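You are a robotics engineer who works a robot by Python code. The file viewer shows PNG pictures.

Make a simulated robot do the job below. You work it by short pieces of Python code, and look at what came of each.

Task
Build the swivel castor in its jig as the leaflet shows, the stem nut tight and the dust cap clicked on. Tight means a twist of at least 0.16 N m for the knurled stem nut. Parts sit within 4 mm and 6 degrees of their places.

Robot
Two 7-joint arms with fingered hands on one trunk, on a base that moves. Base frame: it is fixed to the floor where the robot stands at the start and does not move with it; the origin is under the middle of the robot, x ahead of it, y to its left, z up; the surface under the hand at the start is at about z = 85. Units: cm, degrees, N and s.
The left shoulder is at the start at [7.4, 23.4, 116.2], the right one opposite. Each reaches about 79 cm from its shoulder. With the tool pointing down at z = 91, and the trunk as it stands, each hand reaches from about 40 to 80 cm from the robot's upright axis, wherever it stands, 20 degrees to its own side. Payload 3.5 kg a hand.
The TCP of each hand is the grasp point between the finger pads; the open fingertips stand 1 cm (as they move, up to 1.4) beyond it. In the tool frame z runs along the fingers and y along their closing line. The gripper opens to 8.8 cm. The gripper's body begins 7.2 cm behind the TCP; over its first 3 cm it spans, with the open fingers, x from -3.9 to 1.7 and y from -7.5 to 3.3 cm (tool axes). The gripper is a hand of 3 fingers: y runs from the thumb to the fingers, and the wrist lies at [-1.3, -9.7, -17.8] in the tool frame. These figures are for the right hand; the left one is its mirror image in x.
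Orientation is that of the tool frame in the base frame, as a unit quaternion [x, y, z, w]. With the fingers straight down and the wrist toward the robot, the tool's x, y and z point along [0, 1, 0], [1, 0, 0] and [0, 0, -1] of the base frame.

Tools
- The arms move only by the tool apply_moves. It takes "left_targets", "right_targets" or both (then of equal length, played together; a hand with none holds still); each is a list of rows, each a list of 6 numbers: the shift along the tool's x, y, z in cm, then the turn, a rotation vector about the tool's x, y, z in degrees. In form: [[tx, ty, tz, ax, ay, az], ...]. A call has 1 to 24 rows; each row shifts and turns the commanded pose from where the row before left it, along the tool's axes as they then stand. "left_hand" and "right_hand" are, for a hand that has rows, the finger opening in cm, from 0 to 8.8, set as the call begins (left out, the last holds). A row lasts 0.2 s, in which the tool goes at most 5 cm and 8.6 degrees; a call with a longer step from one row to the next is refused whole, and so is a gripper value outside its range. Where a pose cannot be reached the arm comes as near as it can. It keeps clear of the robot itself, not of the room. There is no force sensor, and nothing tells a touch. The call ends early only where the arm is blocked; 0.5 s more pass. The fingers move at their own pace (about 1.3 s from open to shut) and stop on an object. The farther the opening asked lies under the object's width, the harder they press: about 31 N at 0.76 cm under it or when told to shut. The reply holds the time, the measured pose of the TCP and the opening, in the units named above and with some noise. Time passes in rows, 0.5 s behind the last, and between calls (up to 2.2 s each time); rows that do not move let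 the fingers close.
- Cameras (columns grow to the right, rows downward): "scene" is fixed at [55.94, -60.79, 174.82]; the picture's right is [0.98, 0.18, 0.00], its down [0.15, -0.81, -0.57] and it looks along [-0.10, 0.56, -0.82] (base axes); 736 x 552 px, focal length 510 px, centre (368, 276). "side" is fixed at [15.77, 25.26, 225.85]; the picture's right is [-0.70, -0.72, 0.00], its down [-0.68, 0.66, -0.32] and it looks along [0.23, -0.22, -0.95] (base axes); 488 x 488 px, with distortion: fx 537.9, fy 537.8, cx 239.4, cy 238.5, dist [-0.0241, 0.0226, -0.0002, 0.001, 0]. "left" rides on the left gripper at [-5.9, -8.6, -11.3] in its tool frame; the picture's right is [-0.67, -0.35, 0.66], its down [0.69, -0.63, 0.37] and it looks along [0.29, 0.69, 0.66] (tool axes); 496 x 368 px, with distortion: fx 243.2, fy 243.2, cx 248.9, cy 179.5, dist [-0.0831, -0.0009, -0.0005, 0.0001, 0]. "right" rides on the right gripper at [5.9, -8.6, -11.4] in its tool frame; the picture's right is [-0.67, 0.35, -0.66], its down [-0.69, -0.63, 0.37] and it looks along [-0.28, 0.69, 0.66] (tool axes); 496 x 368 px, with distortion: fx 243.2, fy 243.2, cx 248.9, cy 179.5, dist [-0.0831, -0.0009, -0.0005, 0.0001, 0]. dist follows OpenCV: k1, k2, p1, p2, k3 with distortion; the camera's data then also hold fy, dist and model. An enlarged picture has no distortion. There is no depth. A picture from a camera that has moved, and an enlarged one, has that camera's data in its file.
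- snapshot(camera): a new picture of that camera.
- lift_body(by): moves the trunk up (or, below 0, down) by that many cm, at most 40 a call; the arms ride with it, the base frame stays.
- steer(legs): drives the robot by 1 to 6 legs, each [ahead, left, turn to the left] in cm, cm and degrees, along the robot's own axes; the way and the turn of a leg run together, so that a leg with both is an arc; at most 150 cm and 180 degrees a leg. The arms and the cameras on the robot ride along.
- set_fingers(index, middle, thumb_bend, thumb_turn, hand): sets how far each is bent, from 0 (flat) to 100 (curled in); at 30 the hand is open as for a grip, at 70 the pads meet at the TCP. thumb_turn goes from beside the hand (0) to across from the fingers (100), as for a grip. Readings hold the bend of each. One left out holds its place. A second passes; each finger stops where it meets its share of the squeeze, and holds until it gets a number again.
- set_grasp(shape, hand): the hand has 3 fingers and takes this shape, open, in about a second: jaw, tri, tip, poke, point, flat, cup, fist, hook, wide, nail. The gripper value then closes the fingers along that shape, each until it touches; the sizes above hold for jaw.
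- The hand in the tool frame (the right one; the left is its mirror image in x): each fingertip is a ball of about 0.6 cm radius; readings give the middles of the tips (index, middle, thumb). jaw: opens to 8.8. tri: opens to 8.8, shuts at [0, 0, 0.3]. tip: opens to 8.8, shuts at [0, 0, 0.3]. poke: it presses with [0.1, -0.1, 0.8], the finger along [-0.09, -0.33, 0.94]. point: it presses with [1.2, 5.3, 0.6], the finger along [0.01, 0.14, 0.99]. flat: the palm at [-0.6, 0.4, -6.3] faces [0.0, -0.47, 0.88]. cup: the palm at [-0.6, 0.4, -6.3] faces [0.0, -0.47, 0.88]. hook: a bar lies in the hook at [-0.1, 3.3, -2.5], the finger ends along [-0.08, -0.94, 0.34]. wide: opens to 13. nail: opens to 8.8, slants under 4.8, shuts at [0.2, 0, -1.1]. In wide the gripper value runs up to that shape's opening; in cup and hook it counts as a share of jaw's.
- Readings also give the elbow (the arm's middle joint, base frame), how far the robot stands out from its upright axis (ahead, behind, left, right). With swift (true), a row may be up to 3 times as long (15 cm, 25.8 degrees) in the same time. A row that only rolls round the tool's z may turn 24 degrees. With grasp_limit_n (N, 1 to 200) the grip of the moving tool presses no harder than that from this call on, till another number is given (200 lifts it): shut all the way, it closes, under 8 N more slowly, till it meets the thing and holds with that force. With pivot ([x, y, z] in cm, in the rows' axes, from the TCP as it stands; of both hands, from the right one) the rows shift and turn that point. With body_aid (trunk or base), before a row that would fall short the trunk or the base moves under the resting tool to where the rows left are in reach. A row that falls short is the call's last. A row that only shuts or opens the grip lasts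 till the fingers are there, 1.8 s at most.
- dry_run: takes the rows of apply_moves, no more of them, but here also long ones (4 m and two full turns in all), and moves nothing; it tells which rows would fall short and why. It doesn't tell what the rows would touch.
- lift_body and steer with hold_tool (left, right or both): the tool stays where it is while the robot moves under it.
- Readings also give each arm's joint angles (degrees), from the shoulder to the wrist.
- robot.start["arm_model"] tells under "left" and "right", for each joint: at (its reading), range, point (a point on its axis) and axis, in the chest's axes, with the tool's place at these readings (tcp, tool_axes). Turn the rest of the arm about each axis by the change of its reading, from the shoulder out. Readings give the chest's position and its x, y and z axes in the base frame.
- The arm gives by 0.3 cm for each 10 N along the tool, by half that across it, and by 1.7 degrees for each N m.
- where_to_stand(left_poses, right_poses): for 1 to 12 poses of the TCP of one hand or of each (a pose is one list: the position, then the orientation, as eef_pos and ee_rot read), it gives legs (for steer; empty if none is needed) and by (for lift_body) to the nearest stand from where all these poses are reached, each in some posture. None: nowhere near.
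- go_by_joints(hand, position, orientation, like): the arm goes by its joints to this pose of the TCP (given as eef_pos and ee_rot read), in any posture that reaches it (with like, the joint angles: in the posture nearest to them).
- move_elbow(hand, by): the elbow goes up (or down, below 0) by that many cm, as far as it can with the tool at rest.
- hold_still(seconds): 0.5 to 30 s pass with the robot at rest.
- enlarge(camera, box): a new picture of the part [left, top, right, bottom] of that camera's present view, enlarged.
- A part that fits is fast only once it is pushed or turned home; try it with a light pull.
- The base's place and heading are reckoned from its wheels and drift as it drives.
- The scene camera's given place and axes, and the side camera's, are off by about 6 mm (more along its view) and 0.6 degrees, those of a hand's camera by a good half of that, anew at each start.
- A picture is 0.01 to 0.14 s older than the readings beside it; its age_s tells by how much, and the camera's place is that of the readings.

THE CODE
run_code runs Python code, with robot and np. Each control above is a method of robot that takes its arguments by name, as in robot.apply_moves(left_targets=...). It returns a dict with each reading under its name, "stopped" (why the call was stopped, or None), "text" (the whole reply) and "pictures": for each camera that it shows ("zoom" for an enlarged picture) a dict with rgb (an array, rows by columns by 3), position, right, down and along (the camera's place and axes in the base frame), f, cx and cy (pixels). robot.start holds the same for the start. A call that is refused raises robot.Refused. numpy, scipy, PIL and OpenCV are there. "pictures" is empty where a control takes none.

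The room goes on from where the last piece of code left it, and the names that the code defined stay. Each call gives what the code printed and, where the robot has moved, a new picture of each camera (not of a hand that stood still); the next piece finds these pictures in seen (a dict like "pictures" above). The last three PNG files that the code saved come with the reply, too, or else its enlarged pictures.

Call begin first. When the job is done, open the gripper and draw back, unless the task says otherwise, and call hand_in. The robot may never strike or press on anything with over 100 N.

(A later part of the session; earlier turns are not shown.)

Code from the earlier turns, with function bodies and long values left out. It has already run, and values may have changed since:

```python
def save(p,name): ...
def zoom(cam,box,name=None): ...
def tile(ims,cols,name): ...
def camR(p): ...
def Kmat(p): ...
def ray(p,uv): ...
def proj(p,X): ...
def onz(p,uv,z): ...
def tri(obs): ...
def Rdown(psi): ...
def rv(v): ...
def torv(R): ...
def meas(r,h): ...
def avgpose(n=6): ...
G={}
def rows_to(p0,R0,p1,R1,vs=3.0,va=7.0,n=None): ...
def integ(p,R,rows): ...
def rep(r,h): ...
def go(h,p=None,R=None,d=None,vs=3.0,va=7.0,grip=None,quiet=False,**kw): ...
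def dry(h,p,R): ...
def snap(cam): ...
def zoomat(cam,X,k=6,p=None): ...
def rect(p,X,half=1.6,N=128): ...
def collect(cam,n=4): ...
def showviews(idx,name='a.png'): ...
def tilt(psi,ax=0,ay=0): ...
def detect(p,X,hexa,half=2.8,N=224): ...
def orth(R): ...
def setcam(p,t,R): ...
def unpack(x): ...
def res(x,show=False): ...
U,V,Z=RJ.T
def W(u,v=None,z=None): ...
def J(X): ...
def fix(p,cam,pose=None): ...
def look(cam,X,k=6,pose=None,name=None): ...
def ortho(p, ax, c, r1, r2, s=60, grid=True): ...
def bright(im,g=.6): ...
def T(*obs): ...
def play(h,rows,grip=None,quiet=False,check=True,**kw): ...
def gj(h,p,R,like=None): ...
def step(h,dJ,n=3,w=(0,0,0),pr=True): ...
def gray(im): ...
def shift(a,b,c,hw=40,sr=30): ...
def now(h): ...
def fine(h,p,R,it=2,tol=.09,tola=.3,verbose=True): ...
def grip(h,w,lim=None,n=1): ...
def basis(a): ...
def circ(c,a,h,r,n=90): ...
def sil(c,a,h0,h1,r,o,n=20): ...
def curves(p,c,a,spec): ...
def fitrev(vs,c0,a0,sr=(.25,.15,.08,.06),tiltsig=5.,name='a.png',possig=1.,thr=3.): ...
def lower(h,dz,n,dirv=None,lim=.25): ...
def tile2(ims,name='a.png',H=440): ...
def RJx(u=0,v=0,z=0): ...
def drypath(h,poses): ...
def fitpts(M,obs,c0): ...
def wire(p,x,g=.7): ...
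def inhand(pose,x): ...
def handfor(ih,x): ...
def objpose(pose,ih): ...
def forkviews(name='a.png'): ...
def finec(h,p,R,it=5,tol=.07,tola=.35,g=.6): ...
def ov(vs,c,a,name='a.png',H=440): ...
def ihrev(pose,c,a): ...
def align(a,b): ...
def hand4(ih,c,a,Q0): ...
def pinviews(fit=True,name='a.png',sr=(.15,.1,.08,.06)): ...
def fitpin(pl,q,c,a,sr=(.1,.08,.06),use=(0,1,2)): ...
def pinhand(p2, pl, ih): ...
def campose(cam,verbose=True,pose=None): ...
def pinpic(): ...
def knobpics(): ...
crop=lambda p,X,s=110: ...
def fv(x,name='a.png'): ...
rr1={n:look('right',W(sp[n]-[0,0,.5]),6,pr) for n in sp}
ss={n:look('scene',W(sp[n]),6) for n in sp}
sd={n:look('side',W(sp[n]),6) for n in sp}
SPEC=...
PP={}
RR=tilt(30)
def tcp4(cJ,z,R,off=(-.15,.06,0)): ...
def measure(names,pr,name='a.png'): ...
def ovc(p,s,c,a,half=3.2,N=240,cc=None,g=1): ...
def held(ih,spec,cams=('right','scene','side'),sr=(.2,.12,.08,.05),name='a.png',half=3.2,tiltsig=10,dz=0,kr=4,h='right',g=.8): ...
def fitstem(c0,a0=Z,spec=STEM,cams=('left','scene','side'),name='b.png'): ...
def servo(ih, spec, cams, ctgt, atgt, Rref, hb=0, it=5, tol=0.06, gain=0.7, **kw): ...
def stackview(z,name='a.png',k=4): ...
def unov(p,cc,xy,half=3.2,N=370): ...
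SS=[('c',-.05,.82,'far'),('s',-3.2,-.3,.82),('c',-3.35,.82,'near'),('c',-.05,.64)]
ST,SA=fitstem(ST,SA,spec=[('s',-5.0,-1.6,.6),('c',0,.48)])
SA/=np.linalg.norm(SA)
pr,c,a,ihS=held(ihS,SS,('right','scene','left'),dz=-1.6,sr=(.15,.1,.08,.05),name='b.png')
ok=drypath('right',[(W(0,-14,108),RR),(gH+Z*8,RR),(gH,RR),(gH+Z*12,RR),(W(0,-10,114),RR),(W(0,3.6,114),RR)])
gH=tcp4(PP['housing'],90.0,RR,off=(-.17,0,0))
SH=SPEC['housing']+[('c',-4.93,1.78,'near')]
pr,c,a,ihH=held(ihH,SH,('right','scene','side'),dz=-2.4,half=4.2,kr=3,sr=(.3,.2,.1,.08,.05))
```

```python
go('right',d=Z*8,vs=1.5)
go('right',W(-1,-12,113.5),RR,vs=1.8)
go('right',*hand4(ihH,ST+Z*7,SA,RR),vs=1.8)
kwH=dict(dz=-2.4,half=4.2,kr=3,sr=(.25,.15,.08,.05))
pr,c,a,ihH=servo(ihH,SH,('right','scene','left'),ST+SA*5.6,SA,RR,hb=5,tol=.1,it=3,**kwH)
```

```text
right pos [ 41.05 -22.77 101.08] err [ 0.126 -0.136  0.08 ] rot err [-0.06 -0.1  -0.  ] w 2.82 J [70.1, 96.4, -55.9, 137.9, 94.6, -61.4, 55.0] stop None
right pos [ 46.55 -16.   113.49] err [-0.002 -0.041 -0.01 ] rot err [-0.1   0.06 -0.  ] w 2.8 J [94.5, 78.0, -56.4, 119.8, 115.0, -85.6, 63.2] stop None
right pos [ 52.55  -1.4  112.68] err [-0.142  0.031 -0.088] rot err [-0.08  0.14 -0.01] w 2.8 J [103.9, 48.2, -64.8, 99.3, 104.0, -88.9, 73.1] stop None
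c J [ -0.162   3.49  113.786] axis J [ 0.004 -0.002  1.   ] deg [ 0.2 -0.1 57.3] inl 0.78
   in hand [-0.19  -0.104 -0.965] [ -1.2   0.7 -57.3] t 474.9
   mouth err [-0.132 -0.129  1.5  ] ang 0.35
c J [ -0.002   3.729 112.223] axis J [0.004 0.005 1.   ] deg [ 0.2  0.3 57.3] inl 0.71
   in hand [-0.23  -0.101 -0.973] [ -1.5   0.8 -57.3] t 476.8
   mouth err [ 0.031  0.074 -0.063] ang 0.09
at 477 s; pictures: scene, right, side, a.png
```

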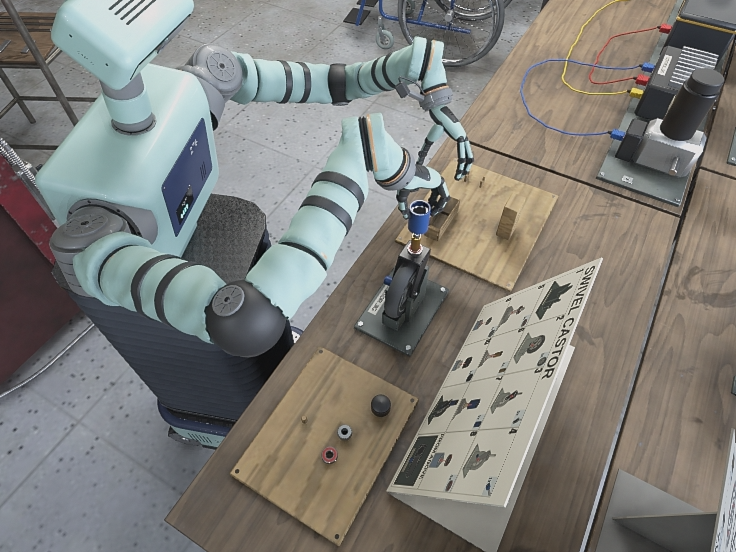

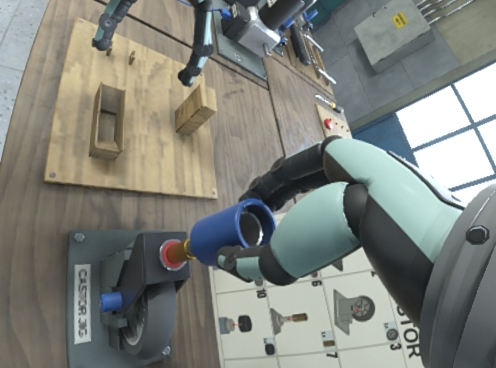

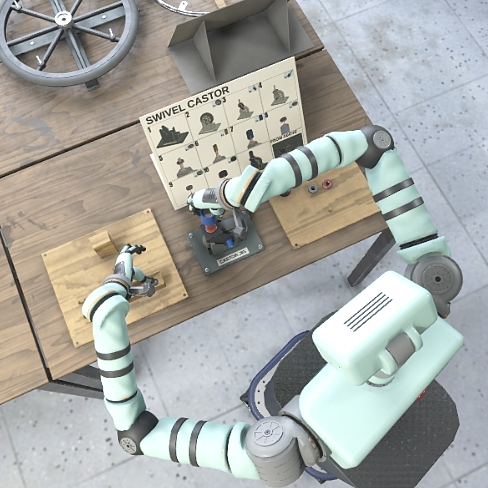

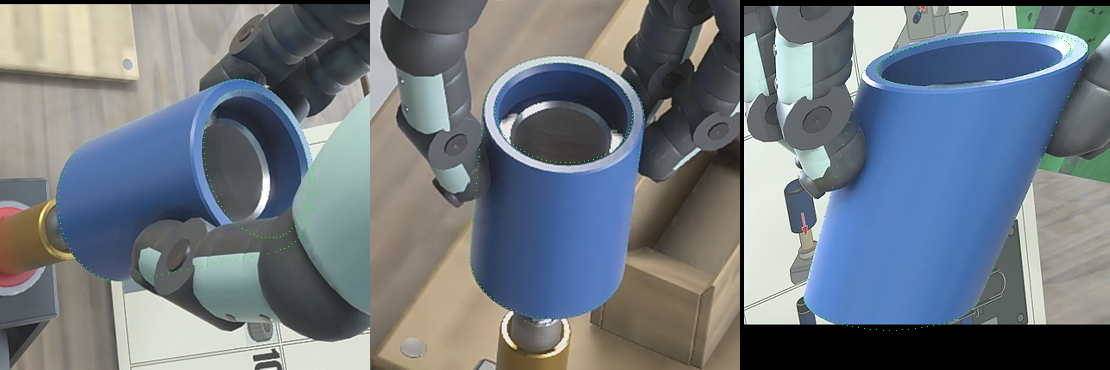

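```python
go('right',d=-V*.05,quiet=True)
r=lower('right',.7,8,dirv=-SA,lim=.3)
pr,c,a,ihH=servo(ihH,SH,('right','scene','left'),ST-SA*.2,SA,RR,hb=5,tol=.05,it=4,**kwH)
r=lower('right',.25,5,dirv=-SA,lim=.25)
pr,c,a,ihH=held(ihH,SH,('right','scene','left'),name='b.png',**kwH)
```

```text
0.70 lag 0.03 J [ -0.05   3.82 110.51] rot [0. 0. 0.] w 2.8
1.40 lag 0.16 J [ -0.028   3.7   109.94 ] rot [0. 0. 0.] w 2.8
2.10 lag 0.06 J [ -0.108   3.714 109.14 ] rot [0. 0. 0.] w 2.8
2.80 lag 0.13 J [  0.009   3.745 108.51 ] rot [0. 0. 0.] w 2.8
3.50 lag 0.03 J [  0.05    3.749 107.71 ] rot [0. 0. 0.] w 2.81
4.20 lag 0.05 J [ -0.149   3.71  107.03 ] rot [0. 0. 0.] w 2.81
4.90 lag 0.13 J [ -0.037   3.782 106.41 ] rot [0. 0. 0.] w 2.82
5.60 lag 0.02 J [  0.067   3.819 105.6  ] rot [0. 0. 0.] w 2.82
c J [ -0.008   3.597 106.619] axis J [-0.018  0.016  1.   ] deg [-1.1  0.9 57.3] inl 0.69
   in hand [-0.194 -0.155 -0.961] [ -0.1   0.3 -57.3] t 483.5
   mouth err [ 0.154 -0.087  0.134] ang 1.4
c J [  0.013   3.645 106.462] axis J [-0.003  0.004  1.   ] deg [-0.2  0.2 57.3] inl 0.62
   in hand [-0.212 -0.087 -0.988] [ -0.    0.4 -57.3] t 485.0
   mouth err [ 0.097  0.019 -0.024] ang 0.34
c J [  0.007   3.581 106.551] axis J [-0.004  0.007  1.   ] deg [-0.2  0.4 57.3] inl 0.71
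   in hand [-0.211 -0.085 -0.971] [  0.1   0.4 -57.3] t 486.4
   mouth err [ 0.097 -0.061  0.065] ang 0.45
c J [ -0.098   3.594 106.554] axis J [-0.002  0.008  1.   ] deg [-0.1  0.4 57.3] inl 0.75
   in hand [-0.183 -0.107 -0.948] [  0.6   0.6 -57.3] t 488.0
   mouth err [-0.019 -0.051  0.068] ang 0.35
c J [ -0.076   3.653 106.432] axis J [-0.005  0.01   1.   ] deg [-0.3  0.6 57.3] inl 0.7
   in hand [-0.176 -0.118 -0.984] [  0.8   0.6 -57.3] t 489.5
   mouth err [ 0.017 -0.003 -0.053] ang 0.56
0.25 lag 0.14 J [ -0.129   3.802 105.29 ] rot [0. 0. 0.] w 2.85
0.50 lag -0.01 J [ -0.061   3.763 104.89 ] rot [-0.09  0.13  0.  ] w 2.85
0.75 lag 0.14 J [ -0.052   3.915 104.79 ] rot [0. 0. 0.] w 2.85
1.00 lag 0.27 J [ -0.08    3.873 104.67 ] rot [0. 0. 0.] w 2.86
c J [  0.016   3.697 105.657] axis J [0.005 0.016 1.   ] deg [ 0.3  0.9 57.3] inl 0.72
   in hand [-0.22  -0.089 -0.969] [  0.5   1.  -57.3] t 493.1
at 493 s; pictures: scene, right, side, a.png, b.png
```

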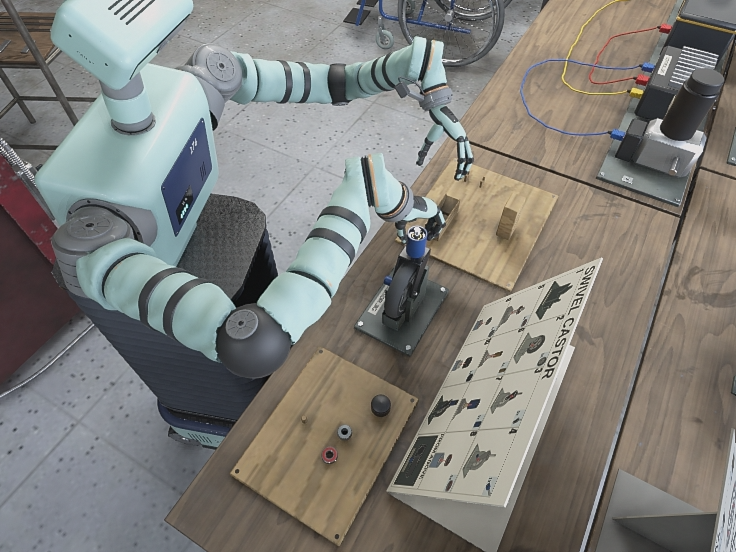

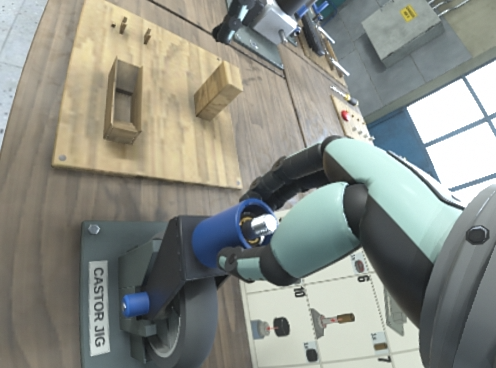

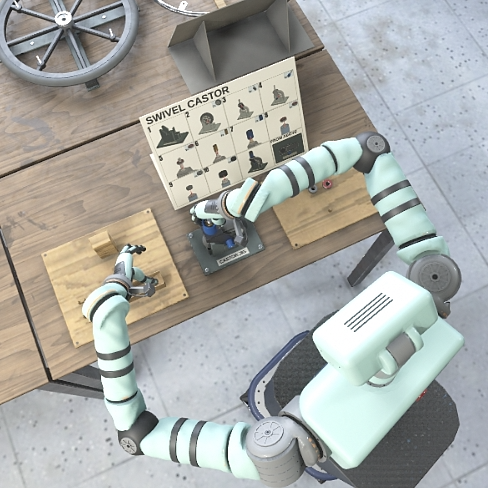

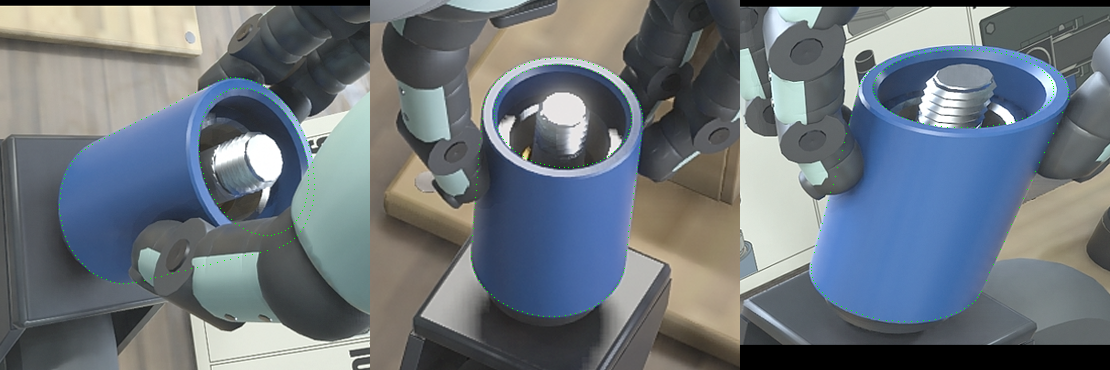

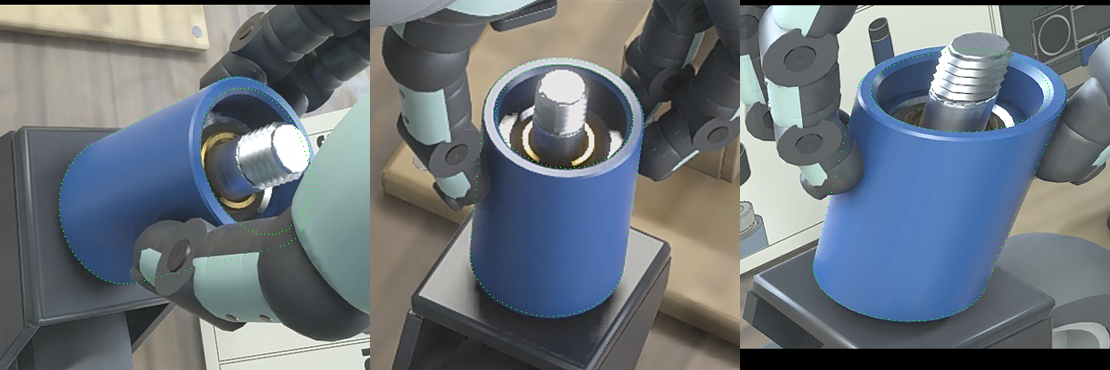

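```python
r=lower('right',.15,2,dirv=-SA,lim=.5)
pr,c,a,ihH=held(ihH,SH,('right','scene','left'),name=None,**kwH)
go('right',d=SA*.3,quiet=True)
grip('right',5.4)
go('right',d=SA*6,vs=1.5)
v=stackview(104,'b.png')
c,a=fitrev([(p,SH) for p in v],c,a,name=None,sr=(.25,.15,.08,.05),tiltsig=3); HC,HA=c,a
tile([ovc(p,SH,c,a,4.2,370,c-2*a,.8) for p in v],4,'a.png')
```

```text
0.15 lag 0.12 J [ -0.058   3.902 104.62 ] rot [ 0.11 -0.02 -0.  ] w 2.91
0.30 lag 0.14 J [ -0.106   3.917 104.49 ] rot [ 0.21 -0.15 -0.  ] w 2.97
c J [  0.014   3.705 105.636] axis J [0.003 0.016 1.   ] deg [ 0.2  0.9 57.3] inl 0.71
   in hand [-0.238 -0.087 -1.126] [  0.6   1.3 -57.3] t 495.5
grip 5.4 [[0.45, 3.25, 0.28], [-1.0, 3.35, 0.46], [-0.05, -3.42, 0.3]] [46.0, 45.0, 45.0, 99.0] J [  0.042   3.948 104.47 ] None
right pos [ 52.86  -1.28 110.57] err [0.133 0.061 0.009] rot err [-0.24 -0.14  0.13] w 5.4 J [101.3, 48.0, -65.3, 100.0, 101.5, -86.5, 72.8] stop None
c J [  0.05    3.676 105.654] axis J [0.01  0.016 1.   ] deg [ 0.6  0.9 57.3] inl 0.75
at 500 s; pictures: scene, right, side, b.png, a.png
```

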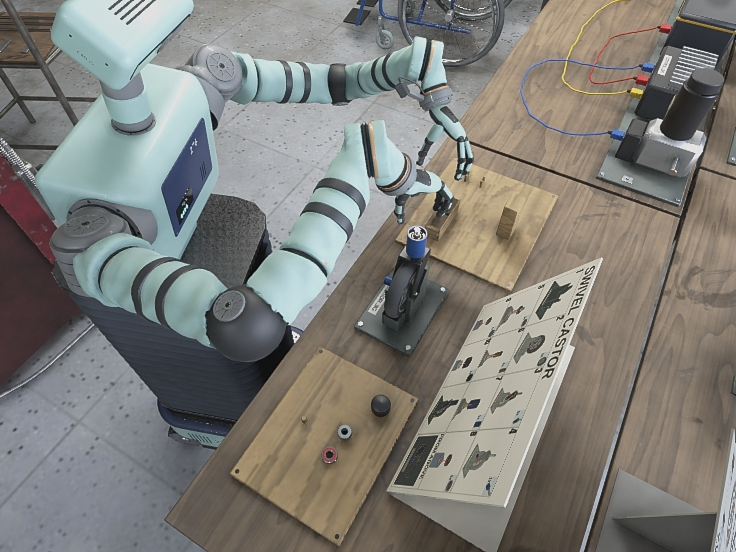

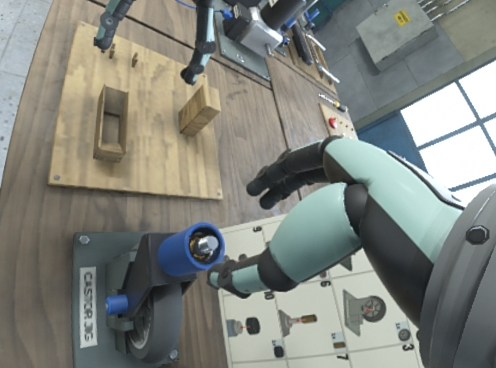

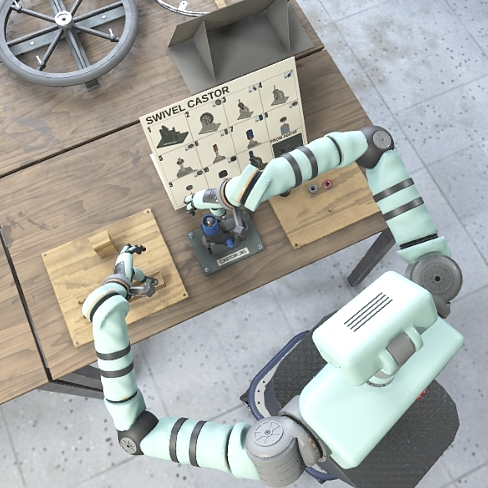

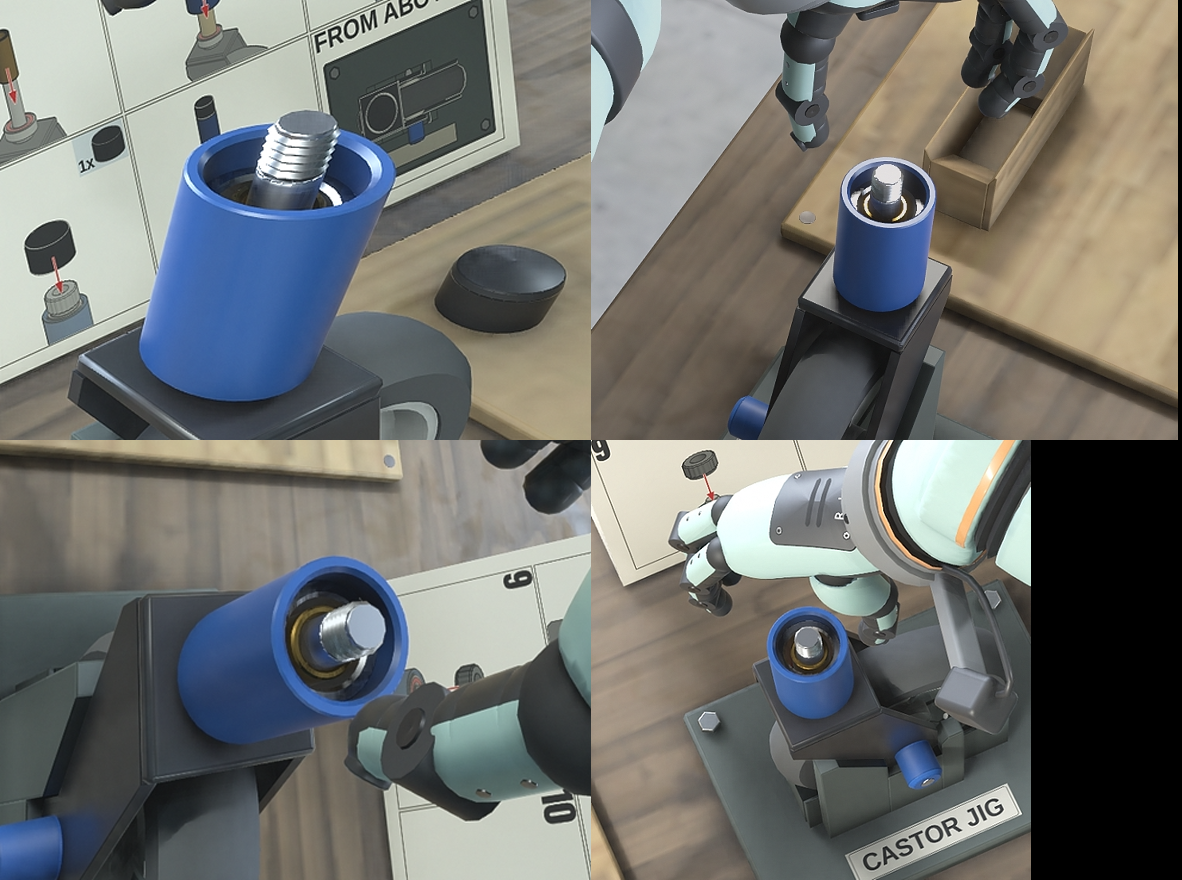

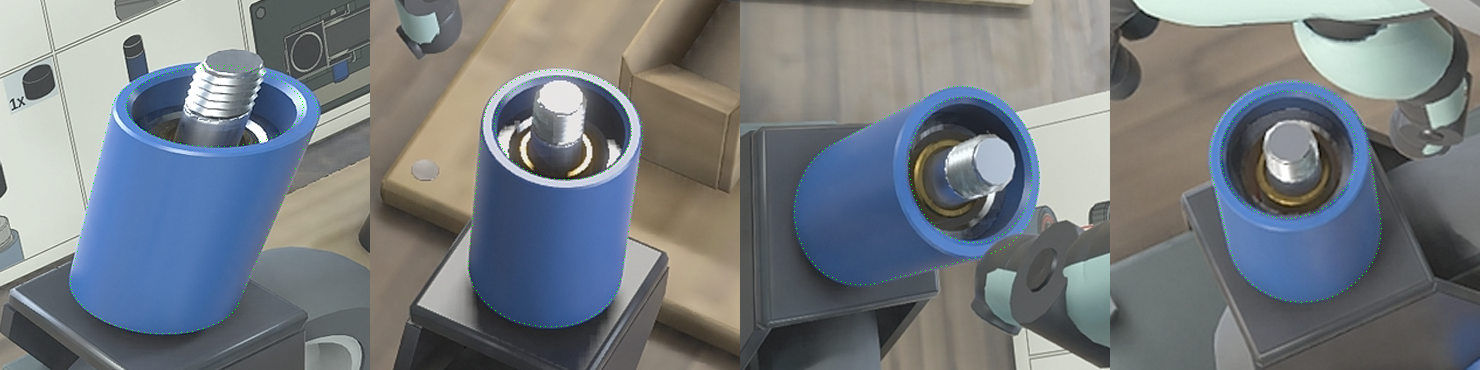

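```python
pr=campose('right',False); plL=campose('left',False); c0=ST-Z*2
zr=look('right',c0,6,pr); zs=look('scene',c0,6); zd=look('side',c0,6); zl_=look('left',c0,6,plL)
ims=[]
for z in(104.6,104.85):
    for p in(zr,zs,zd,zl_): ims.append(bright(ortho(p,2,z,(1.65,5.65),(-2,2),90),.7))
tile(ims,4,'a.png')
ims=[bright(ortho(p,2,90.95-.8,(-22.3,-18.3),(-5.9,-1.9),90),.7) for p in(rr1['housing'],ss['housing'],sd['housing'])]
tile(ims,4,'b.png')
```

```text
at 501 s; pictures: scene, side, a.png, b.png
```

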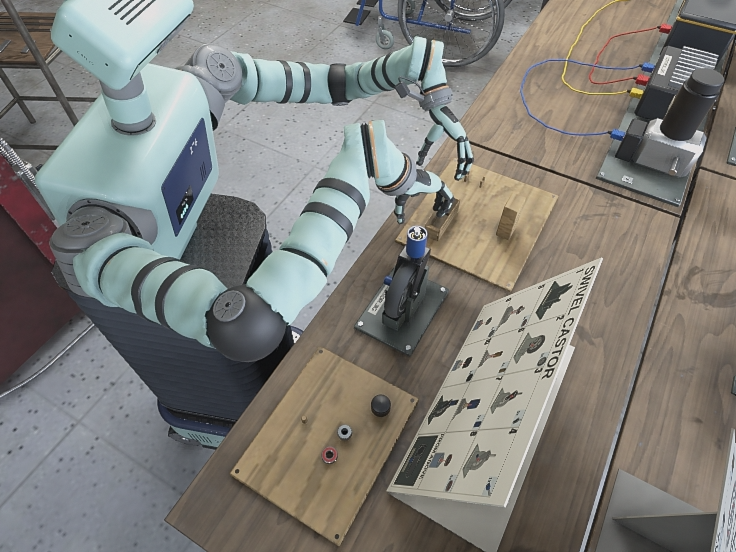

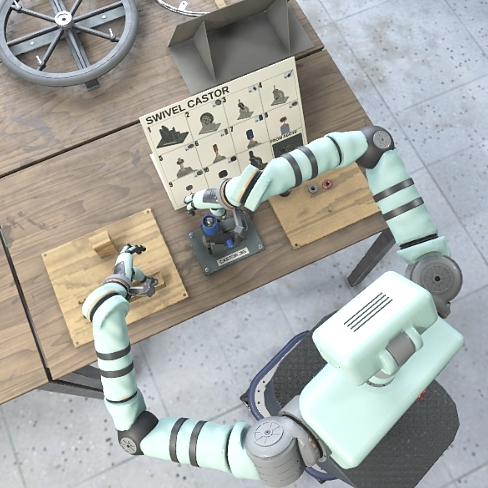

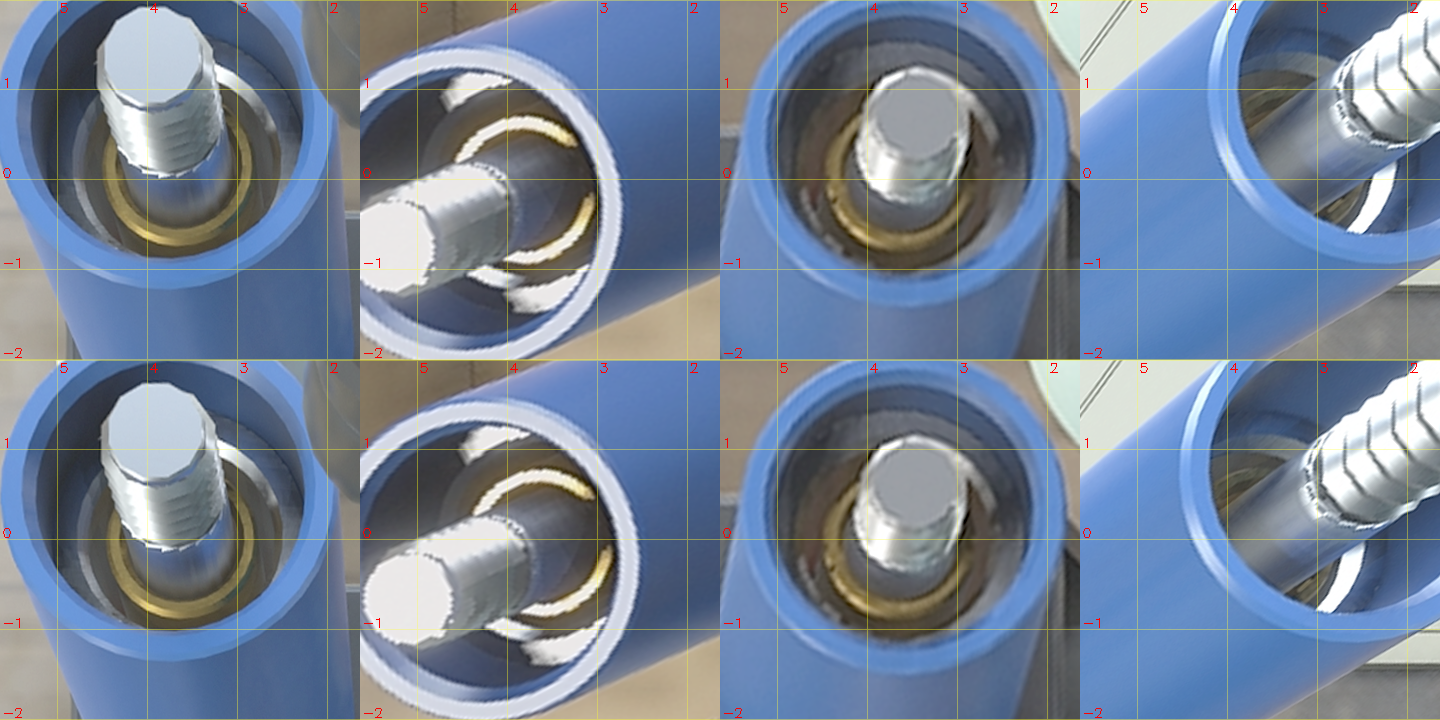

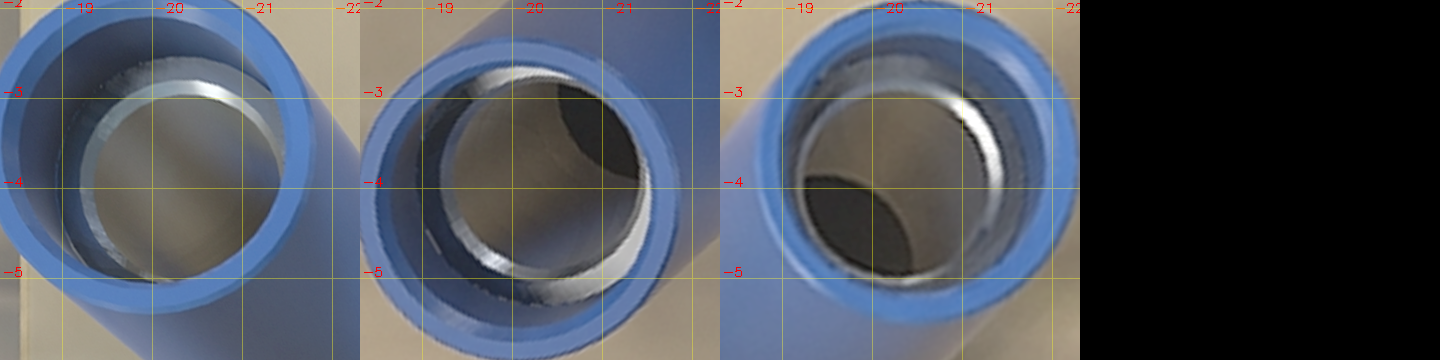

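```python
RB=tilt(10)
go('right',d=Z*1.5)
go('right',W(2,-20,107),RR,grip=4.2)
g1=tcp4(PP['b1'],86.9,RB)
go('right',g1+Z*8,RB)
ST,SA_=fitstem(ST,SA,spec=[('s',-1.0,-.25,.58),('c',0,.48)],name='c.png')
go('right',g1+Z*1.9,RB,vs=1.2)
pr=finec('right',g1+Z*1.9,RB,it=2)
measure(['b1','nut','cap'],pr,'b.png')
```

```text
right pos [ 52.81  -1.31 112.03] err [ 0.083  0.031 -0.031] rot err [-0.24 -0.14  0.13] w 5.4 J [102.8, 48.0, -64.9, 98.8, 103.5, -87.5, 72.3] stop None
right pos [ 46.72 -24.36 107.04] err [0.047 0.142 0.04 ] rot err [-0.16 -0.04 -0.  ] w 4.23 J [77.7, 91.3, -54.3, 122.5, 109.6, -70.0, 44.5] stop None
right pos [ 43.49 -37.14  95.1 ] err [ 0.094 -0.113  0.2  ] rot err [-0.34  0.13  0.39] w 4.23 J [54.4, 107.6, -62.1, 126.3, 80.6, -41.7, 51.8] stop None
c J [ -0.06    3.63  106.685] axis J [ 0.005 -0.014  1.   ] deg [ 0.3 -0.8 57.3] inl 0.85
right pos [ 43.51 -37.04  88.95] err [ 0.114 -0.013  0.15 ] rot err [-0.26  0.22  0.39] w 4.23 J [47.7, 101.1, -64.4, 123.6, 64.1, -37.6, 60.0] stop None
finec right 2 J [  3.16  -32.884  88.771] e [ 0.013  0.012 -0.029] a [ 0.185  0.098 -0.06 ]
c J [  3.274 -33.     86.699] axis J [-0.  0.  1.] deg [-0.   0.  57.3] inl 0.71
   b1 moved [ 0.001 -0.003 -0.011]
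c J [  3.563 -28.449  87.305] axis J [-0. -0.  1.] deg [-0.  -0.  57.3] inl 0.79
   nut moved [-0.     0.011  0.009]
c J [  6.659 -21.052  87.883] axis J [-0. -0.  1.] deg [-0.  -0.  57.3] inl 0.73
   cap moved [-0.002  0.     0.011]
at 511 s; pictures: scene, right, side, c.png, b.png
```

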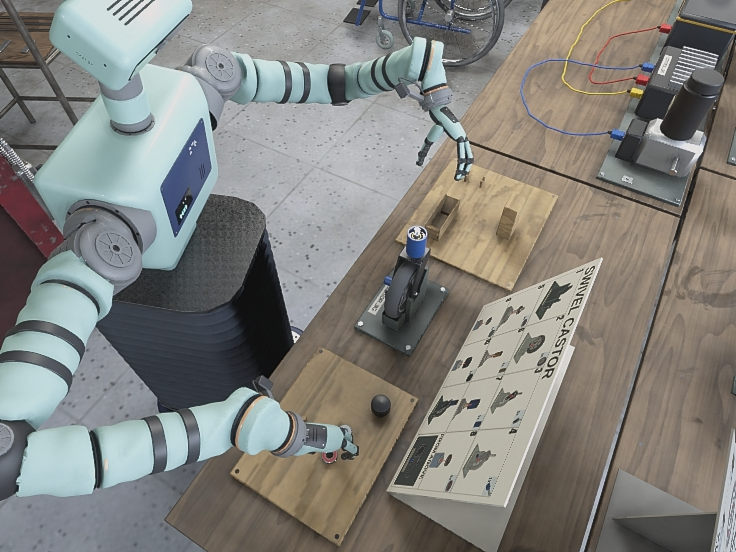

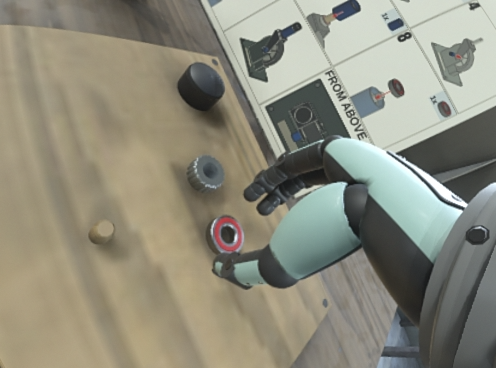

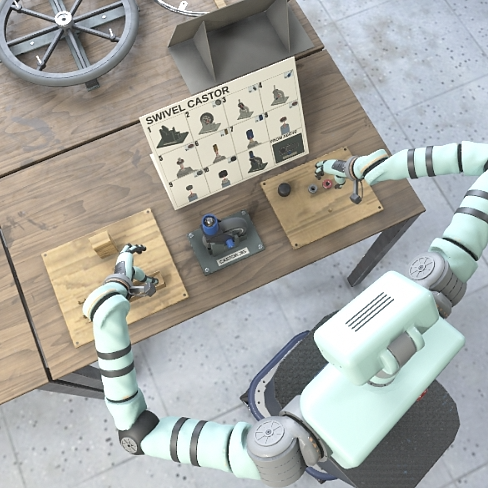

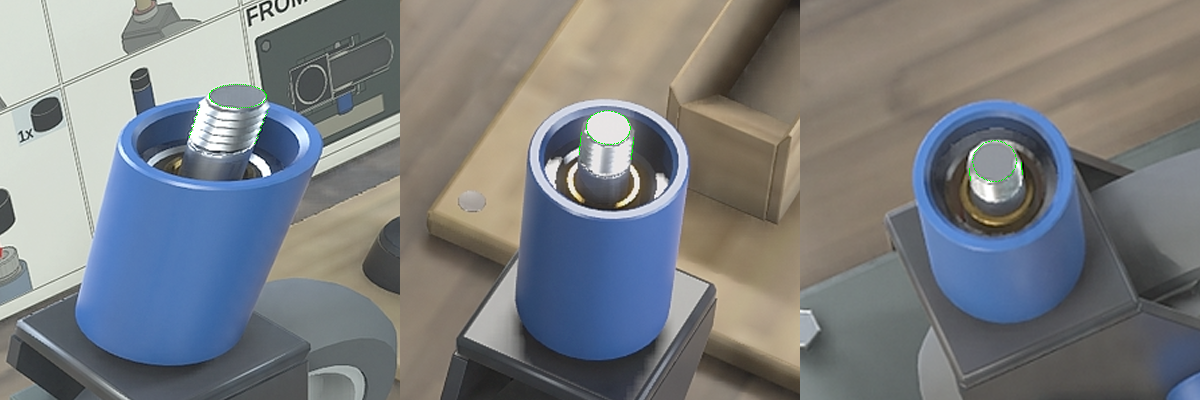

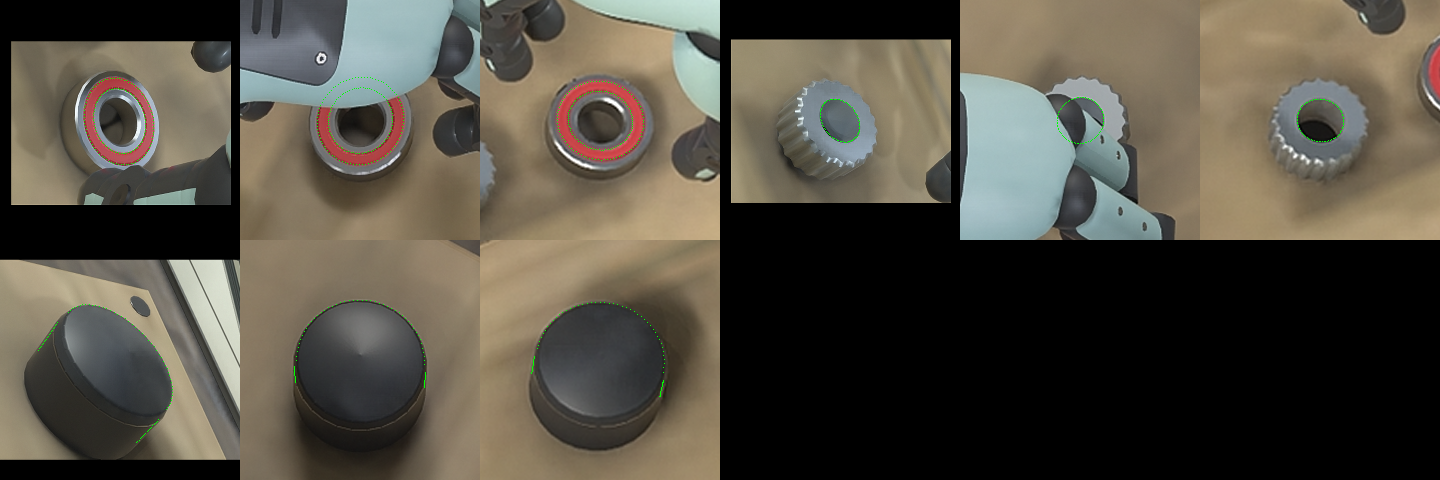

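```python
go('right',d=-Z*1.6,vs=.6)
r=lower('right',.12,4,lim=.15)
pr=campose('right'); print(J(pr[0]))
grip('right',0,6)
go('right',d=Z*2.4,vs=.8)
ihB=(np.array([-.13,-.2,.28]),np.array([0,0,-1.]))
pr,c,a,ihB=held(ihB,SPEC['b'],('right','side'),sr=(.3,.2,.1,.08,.05)); print(G['last']['right_fingertips'])
```

```text
right pos [ 43.46 -37.08  87.08] err [ 0.064 -0.053 -0.12 ] rot err [ 0.16  0.01 -0.02] w 4.23 J [45.3, 99.4, -64.6, 122.5, 59.0, -36.0, 62.8] stop None
0.12 lag 0.06 J [  3.206 -32.899  87.03 ] rot [0. 0. 0.] w 4.23
0.24 lag 0.14 J [  3.093 -32.94   86.99 ] rot [0. 0. 0.] w 4.23
0.36 lag 0.24 J [  3.07  -32.905  86.97 ] rot [0. 0. 0.] w 4.19
campose right ['rFL', 'rFR'] [-0.134 -0.068 -0.09   0.015  0.016 -0.054] res 0.00870940597035041
[  3.092 -32.832  86.99 ]
grip 2.12 [[0.41, 1.4, 0.45], [-0.86, 1.52, 0.28], [-0.1, -2.23, 0.26]] [63.0, 62.0, 57.0, 100.0] J [  3.118 -32.803  87.   ] None
right pos [ 43.41 -37.08  89.27] err [ 0.014 -0.053  0.03 ] rot err [ 0.25 -0.06 -0.18] w 2.01 J [47.3, 101.8, -63.8, 124.0, 64.3, -37.1, 60.3] stop None
c J [  3.014 -33.062  88.87 ] axis J [-0.058  0.231  0.971] deg [-3.3 13.2 55.7] inl 0.48
   in hand [-0.089 -0.198  0.314] [ 13.3   3.7 -55.6] t 517.5
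[[0.46, 1.3, 0.23], [-1.01, 1.38, 0.29], [0.1, -1.96, 0.31]]
at 517 s; pictures: scene, right, side, a.png
```

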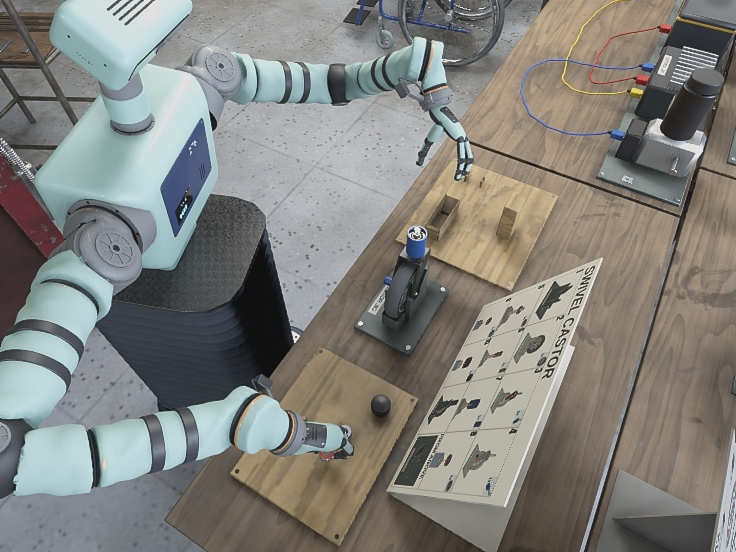

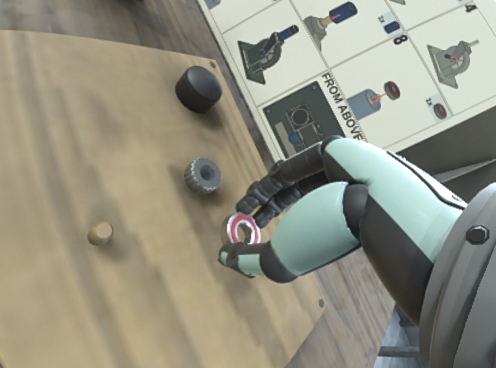

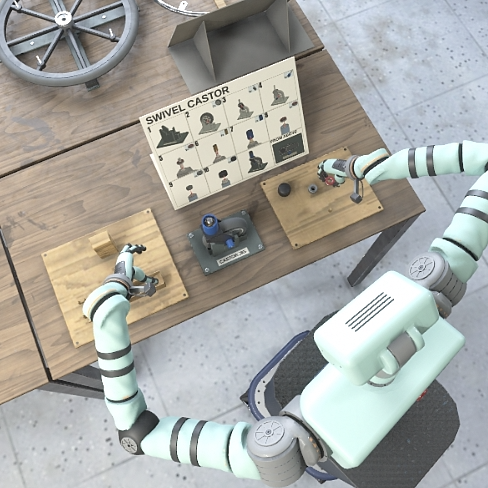

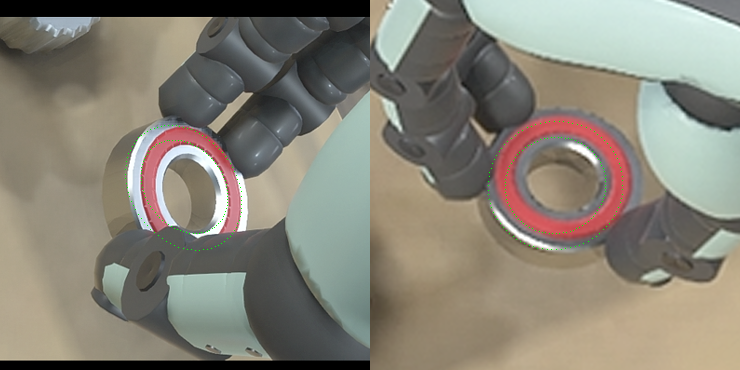

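```python
_fitrev=fitrev
def redness(p):
    q=dict(p); f=p['rgb'].astype(np.float32); r_=np.clip((f[...,0]-f[...,1]-25)*3,0,160); q['rgb']=np.dstack([r_]*3).astype(np.uint8); return q
def fitrev(vs,c0,a0,**kw):
    return _fitrev([(redness(p) if s is SPEC['b'] else p,s) for p,s in vs],c0,a0,**kw)
ihB=(np.array([-.13,-.2,.28]),np.array([0,0,-1.]))
pr,c,a,ihB=held(ihB,SPEC['b'],('right','side'),sr=(.25,.15,.1,.08,.05))
go('right',d=Z*1,vs=.5,quiet=True);go('right',d=-Z*1,vs=.5,quiet=True);robot.hold_still(seconds=3)
pr,c,a,ihB=held(ihB,SPEC['b'],('right','side'),name='b.png')
```

```text
c J [  3.067 -33.236  88.907] axis J [ 0.019 -0.025  1.   ] deg [ 1.1 -1.4 57.3] inl 0.75
   in hand [-0.262 -0.223  0.278] [ -1.6   0.3 -57.3] t 518.0
c J [  3.056 -33.325  88.859] axis J [-0.013  0.053  0.999] deg [-0.8  3.  57.2] inl 0.68
   in hand [-0.271 -0.264  0.275] [  3.2   0.9 -57.2] t 522.9
at 523 s; pictures: scene, side, a.png, b.png
```

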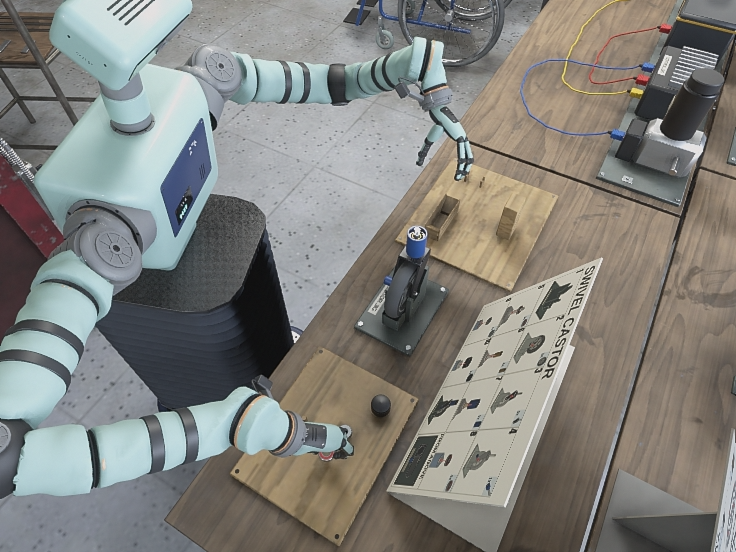

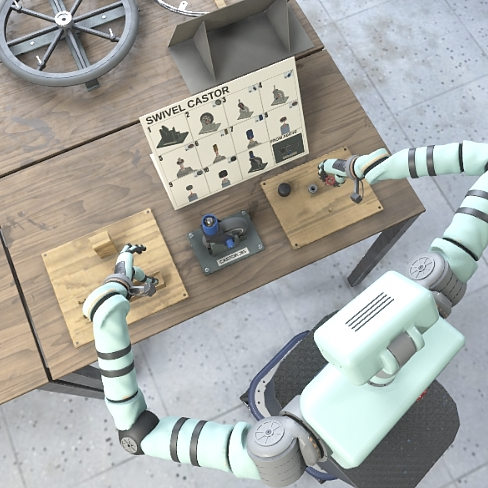

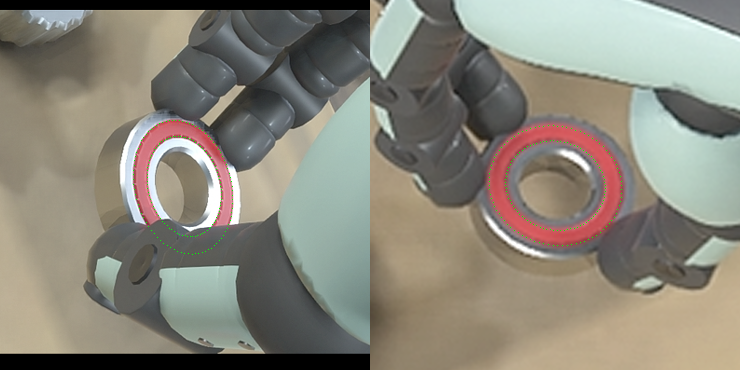

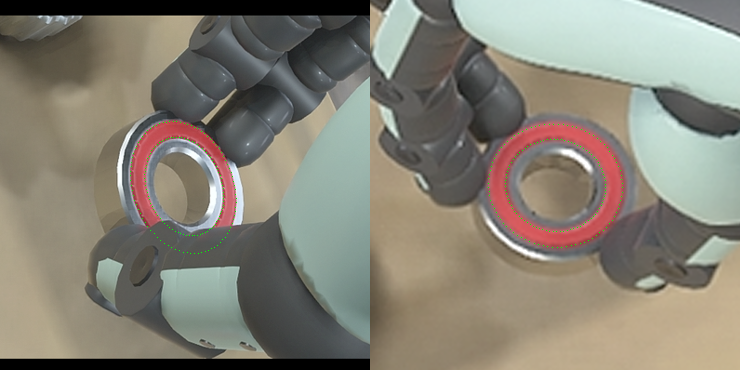

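```python
for i in range(2):
    go('right',d=Z*1+V*.5,vs=.5,quiet=True);go('right',d=-Z*1-V*.5,vs=.5,quiet=True);robot.hold_still(seconds=2)
    pr,c,a,ihB=held(ihB,SPEC['b'],('right','side'),name='ab'[i]+'.png'); print(G['last']['right_fingertips'])
```

```text
c J [  2.981 -33.259  88.883] axis J [-0.016  0.045  0.999] deg [-0.9  2.6 57.2] inl 0.73
   in hand [-0.275 -0.264  0.278] [  2.9   0.6 -57.2] t 527.3
[[0.47, 1.25, 0.47], [-0.85, 1.46, 0.26], [-0.13, -2.08, 0.35]]
c J [  2.956 -33.336  88.892] axis J [-0.01   0.023  1.   ] deg [-0.6  1.3 57.3] inl 0.7
   in hand [-0.302 -0.262  0.274] [  1.6   0.2 -57.3] t 531.8
[[0.61, 1.32, 0.35], [-0.98, 1.41, 0.36], [-0.13, -2.08, 0.35]]
at 532 s; pictures: scene, side, a.png, b.png
```

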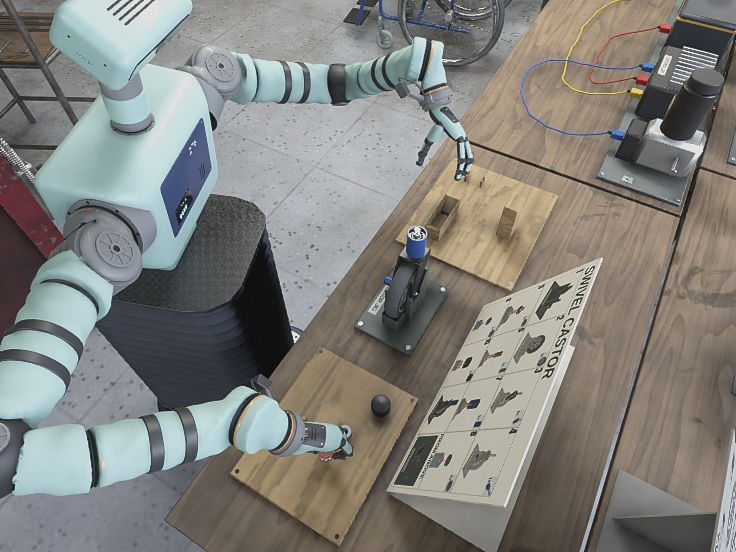

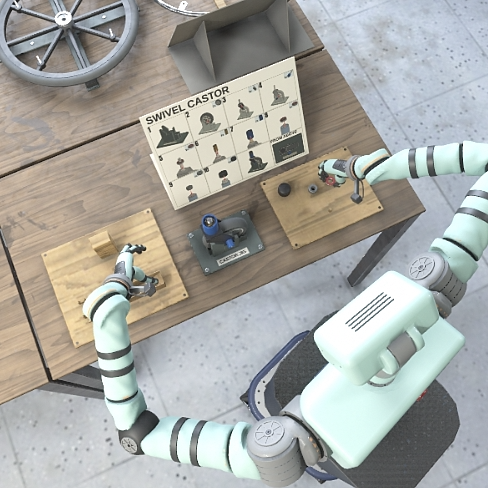

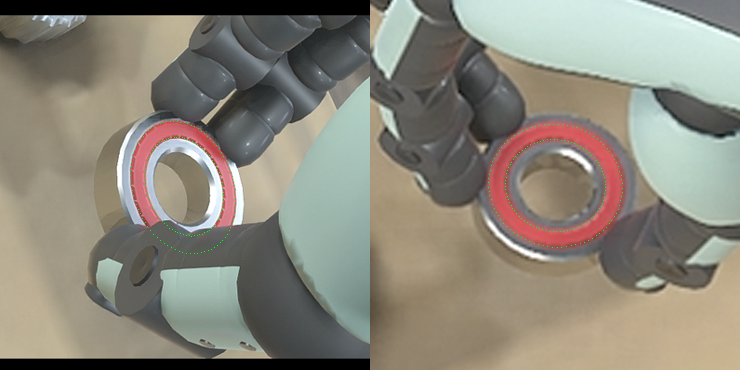

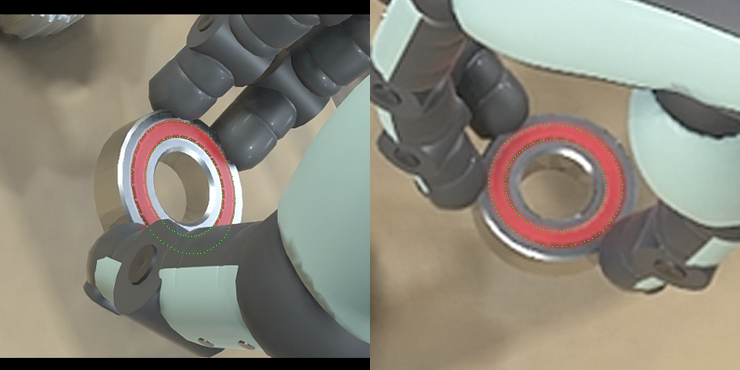

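```python
go('right',d=Z*7,vs=1.5)
go('right',W(3,-20,110),RR,vs=1.8,va=3)
go('right',*hand4(ihB,ST+Z*3.0,SA,RR),vs=1.8)
pr,c,a,ihB=servo(ihB,SPEC['b'],('right','scene','left','side'),ST+SA*1.15,SA,RR,hb=.8,sr=(.25,.15,.08,.05))
```

```text
right pos [ 43.37 -37.12  96.3 ] err [-0.026 -0.093  0.06 ] rot err [ 0.25 -0.06 -0.18] w 2.07 J [53.2, 109.4, -59.1, 126.7, 84.2, -42.0, 50.4] stop None
right pos [ 47.32 -24.97 109.96] err [-0.294 -0.13  -0.04 ] rot err [-0.1   0.06 -0.26] w 1.83 J [81.1, 91.2, -52.5, 118.5, 116.2, -75.1, 43.0] stop None
right pos [ 52.69  -1.32 110.17] err [-0.106 -0.14   0.203] rot err [ 0.27 -0.07  0.16] w 1.83 J [100.3, 48.2, -64.3, 100.0, 101.9, -86.0, 72.4] stop None
c J [ -0.055   3.546 109.822] axis J [ 0.008 -0.031  0.999] deg [ 0.5 -1.8 57.3] inl 0.88
   in hand [-0.276 -0.242  0.325] [  0.3  -0.9 -57.3] t 541.0
   mouth err [-0.002 -0.06   1.988] ang 2.0
c J [ -0.119   3.611 107.782] axis J [ 0.037 -0.002  0.999] deg [ 2.1 -0.1 57.3] inl 0.73
   in hand [-0.282 -0.252  0.372] [ -1.3  -0.3 -57.3] t 543.1
   mouth err [-0.089 -0.019 -0.052] ang 1.99
c J [ -0.001   3.674 107.787] axis J [0.038 0.024 0.999] deg [ 2.2  1.4 57.2] inl 0.8
   in hand [-0.275 -0.212  0.315] [ -1.5   1.7 -57.3] t 544.6
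   mouth err [ 0.028  0.024 -0.046] ang 2.33
c J [ -0.134   3.642 107.85 ] axis J [0.008 0.004 1.   ] deg [ 0.5  0.2 57.3] inl 0.86
   in hand [-0.355 -0.229  0.349] [ -1.7   1.1 -57.3] t 546.1
   mouth err [-0.081  0.008  0.016] ang 0.31
c J [ -0.06    3.6   107.812] axis J [-0.012  0.017  1.   ] deg [-0.7  1.  57.3] inl 0.71
   in hand [-0.334 -0.242  0.314] [ -0.4   1.4 -57.3] t 547.4
   mouth err [ 0.008 -0.045 -0.022] ang 1.12
at 547 s; pictures: scene, right, side, a.png
```

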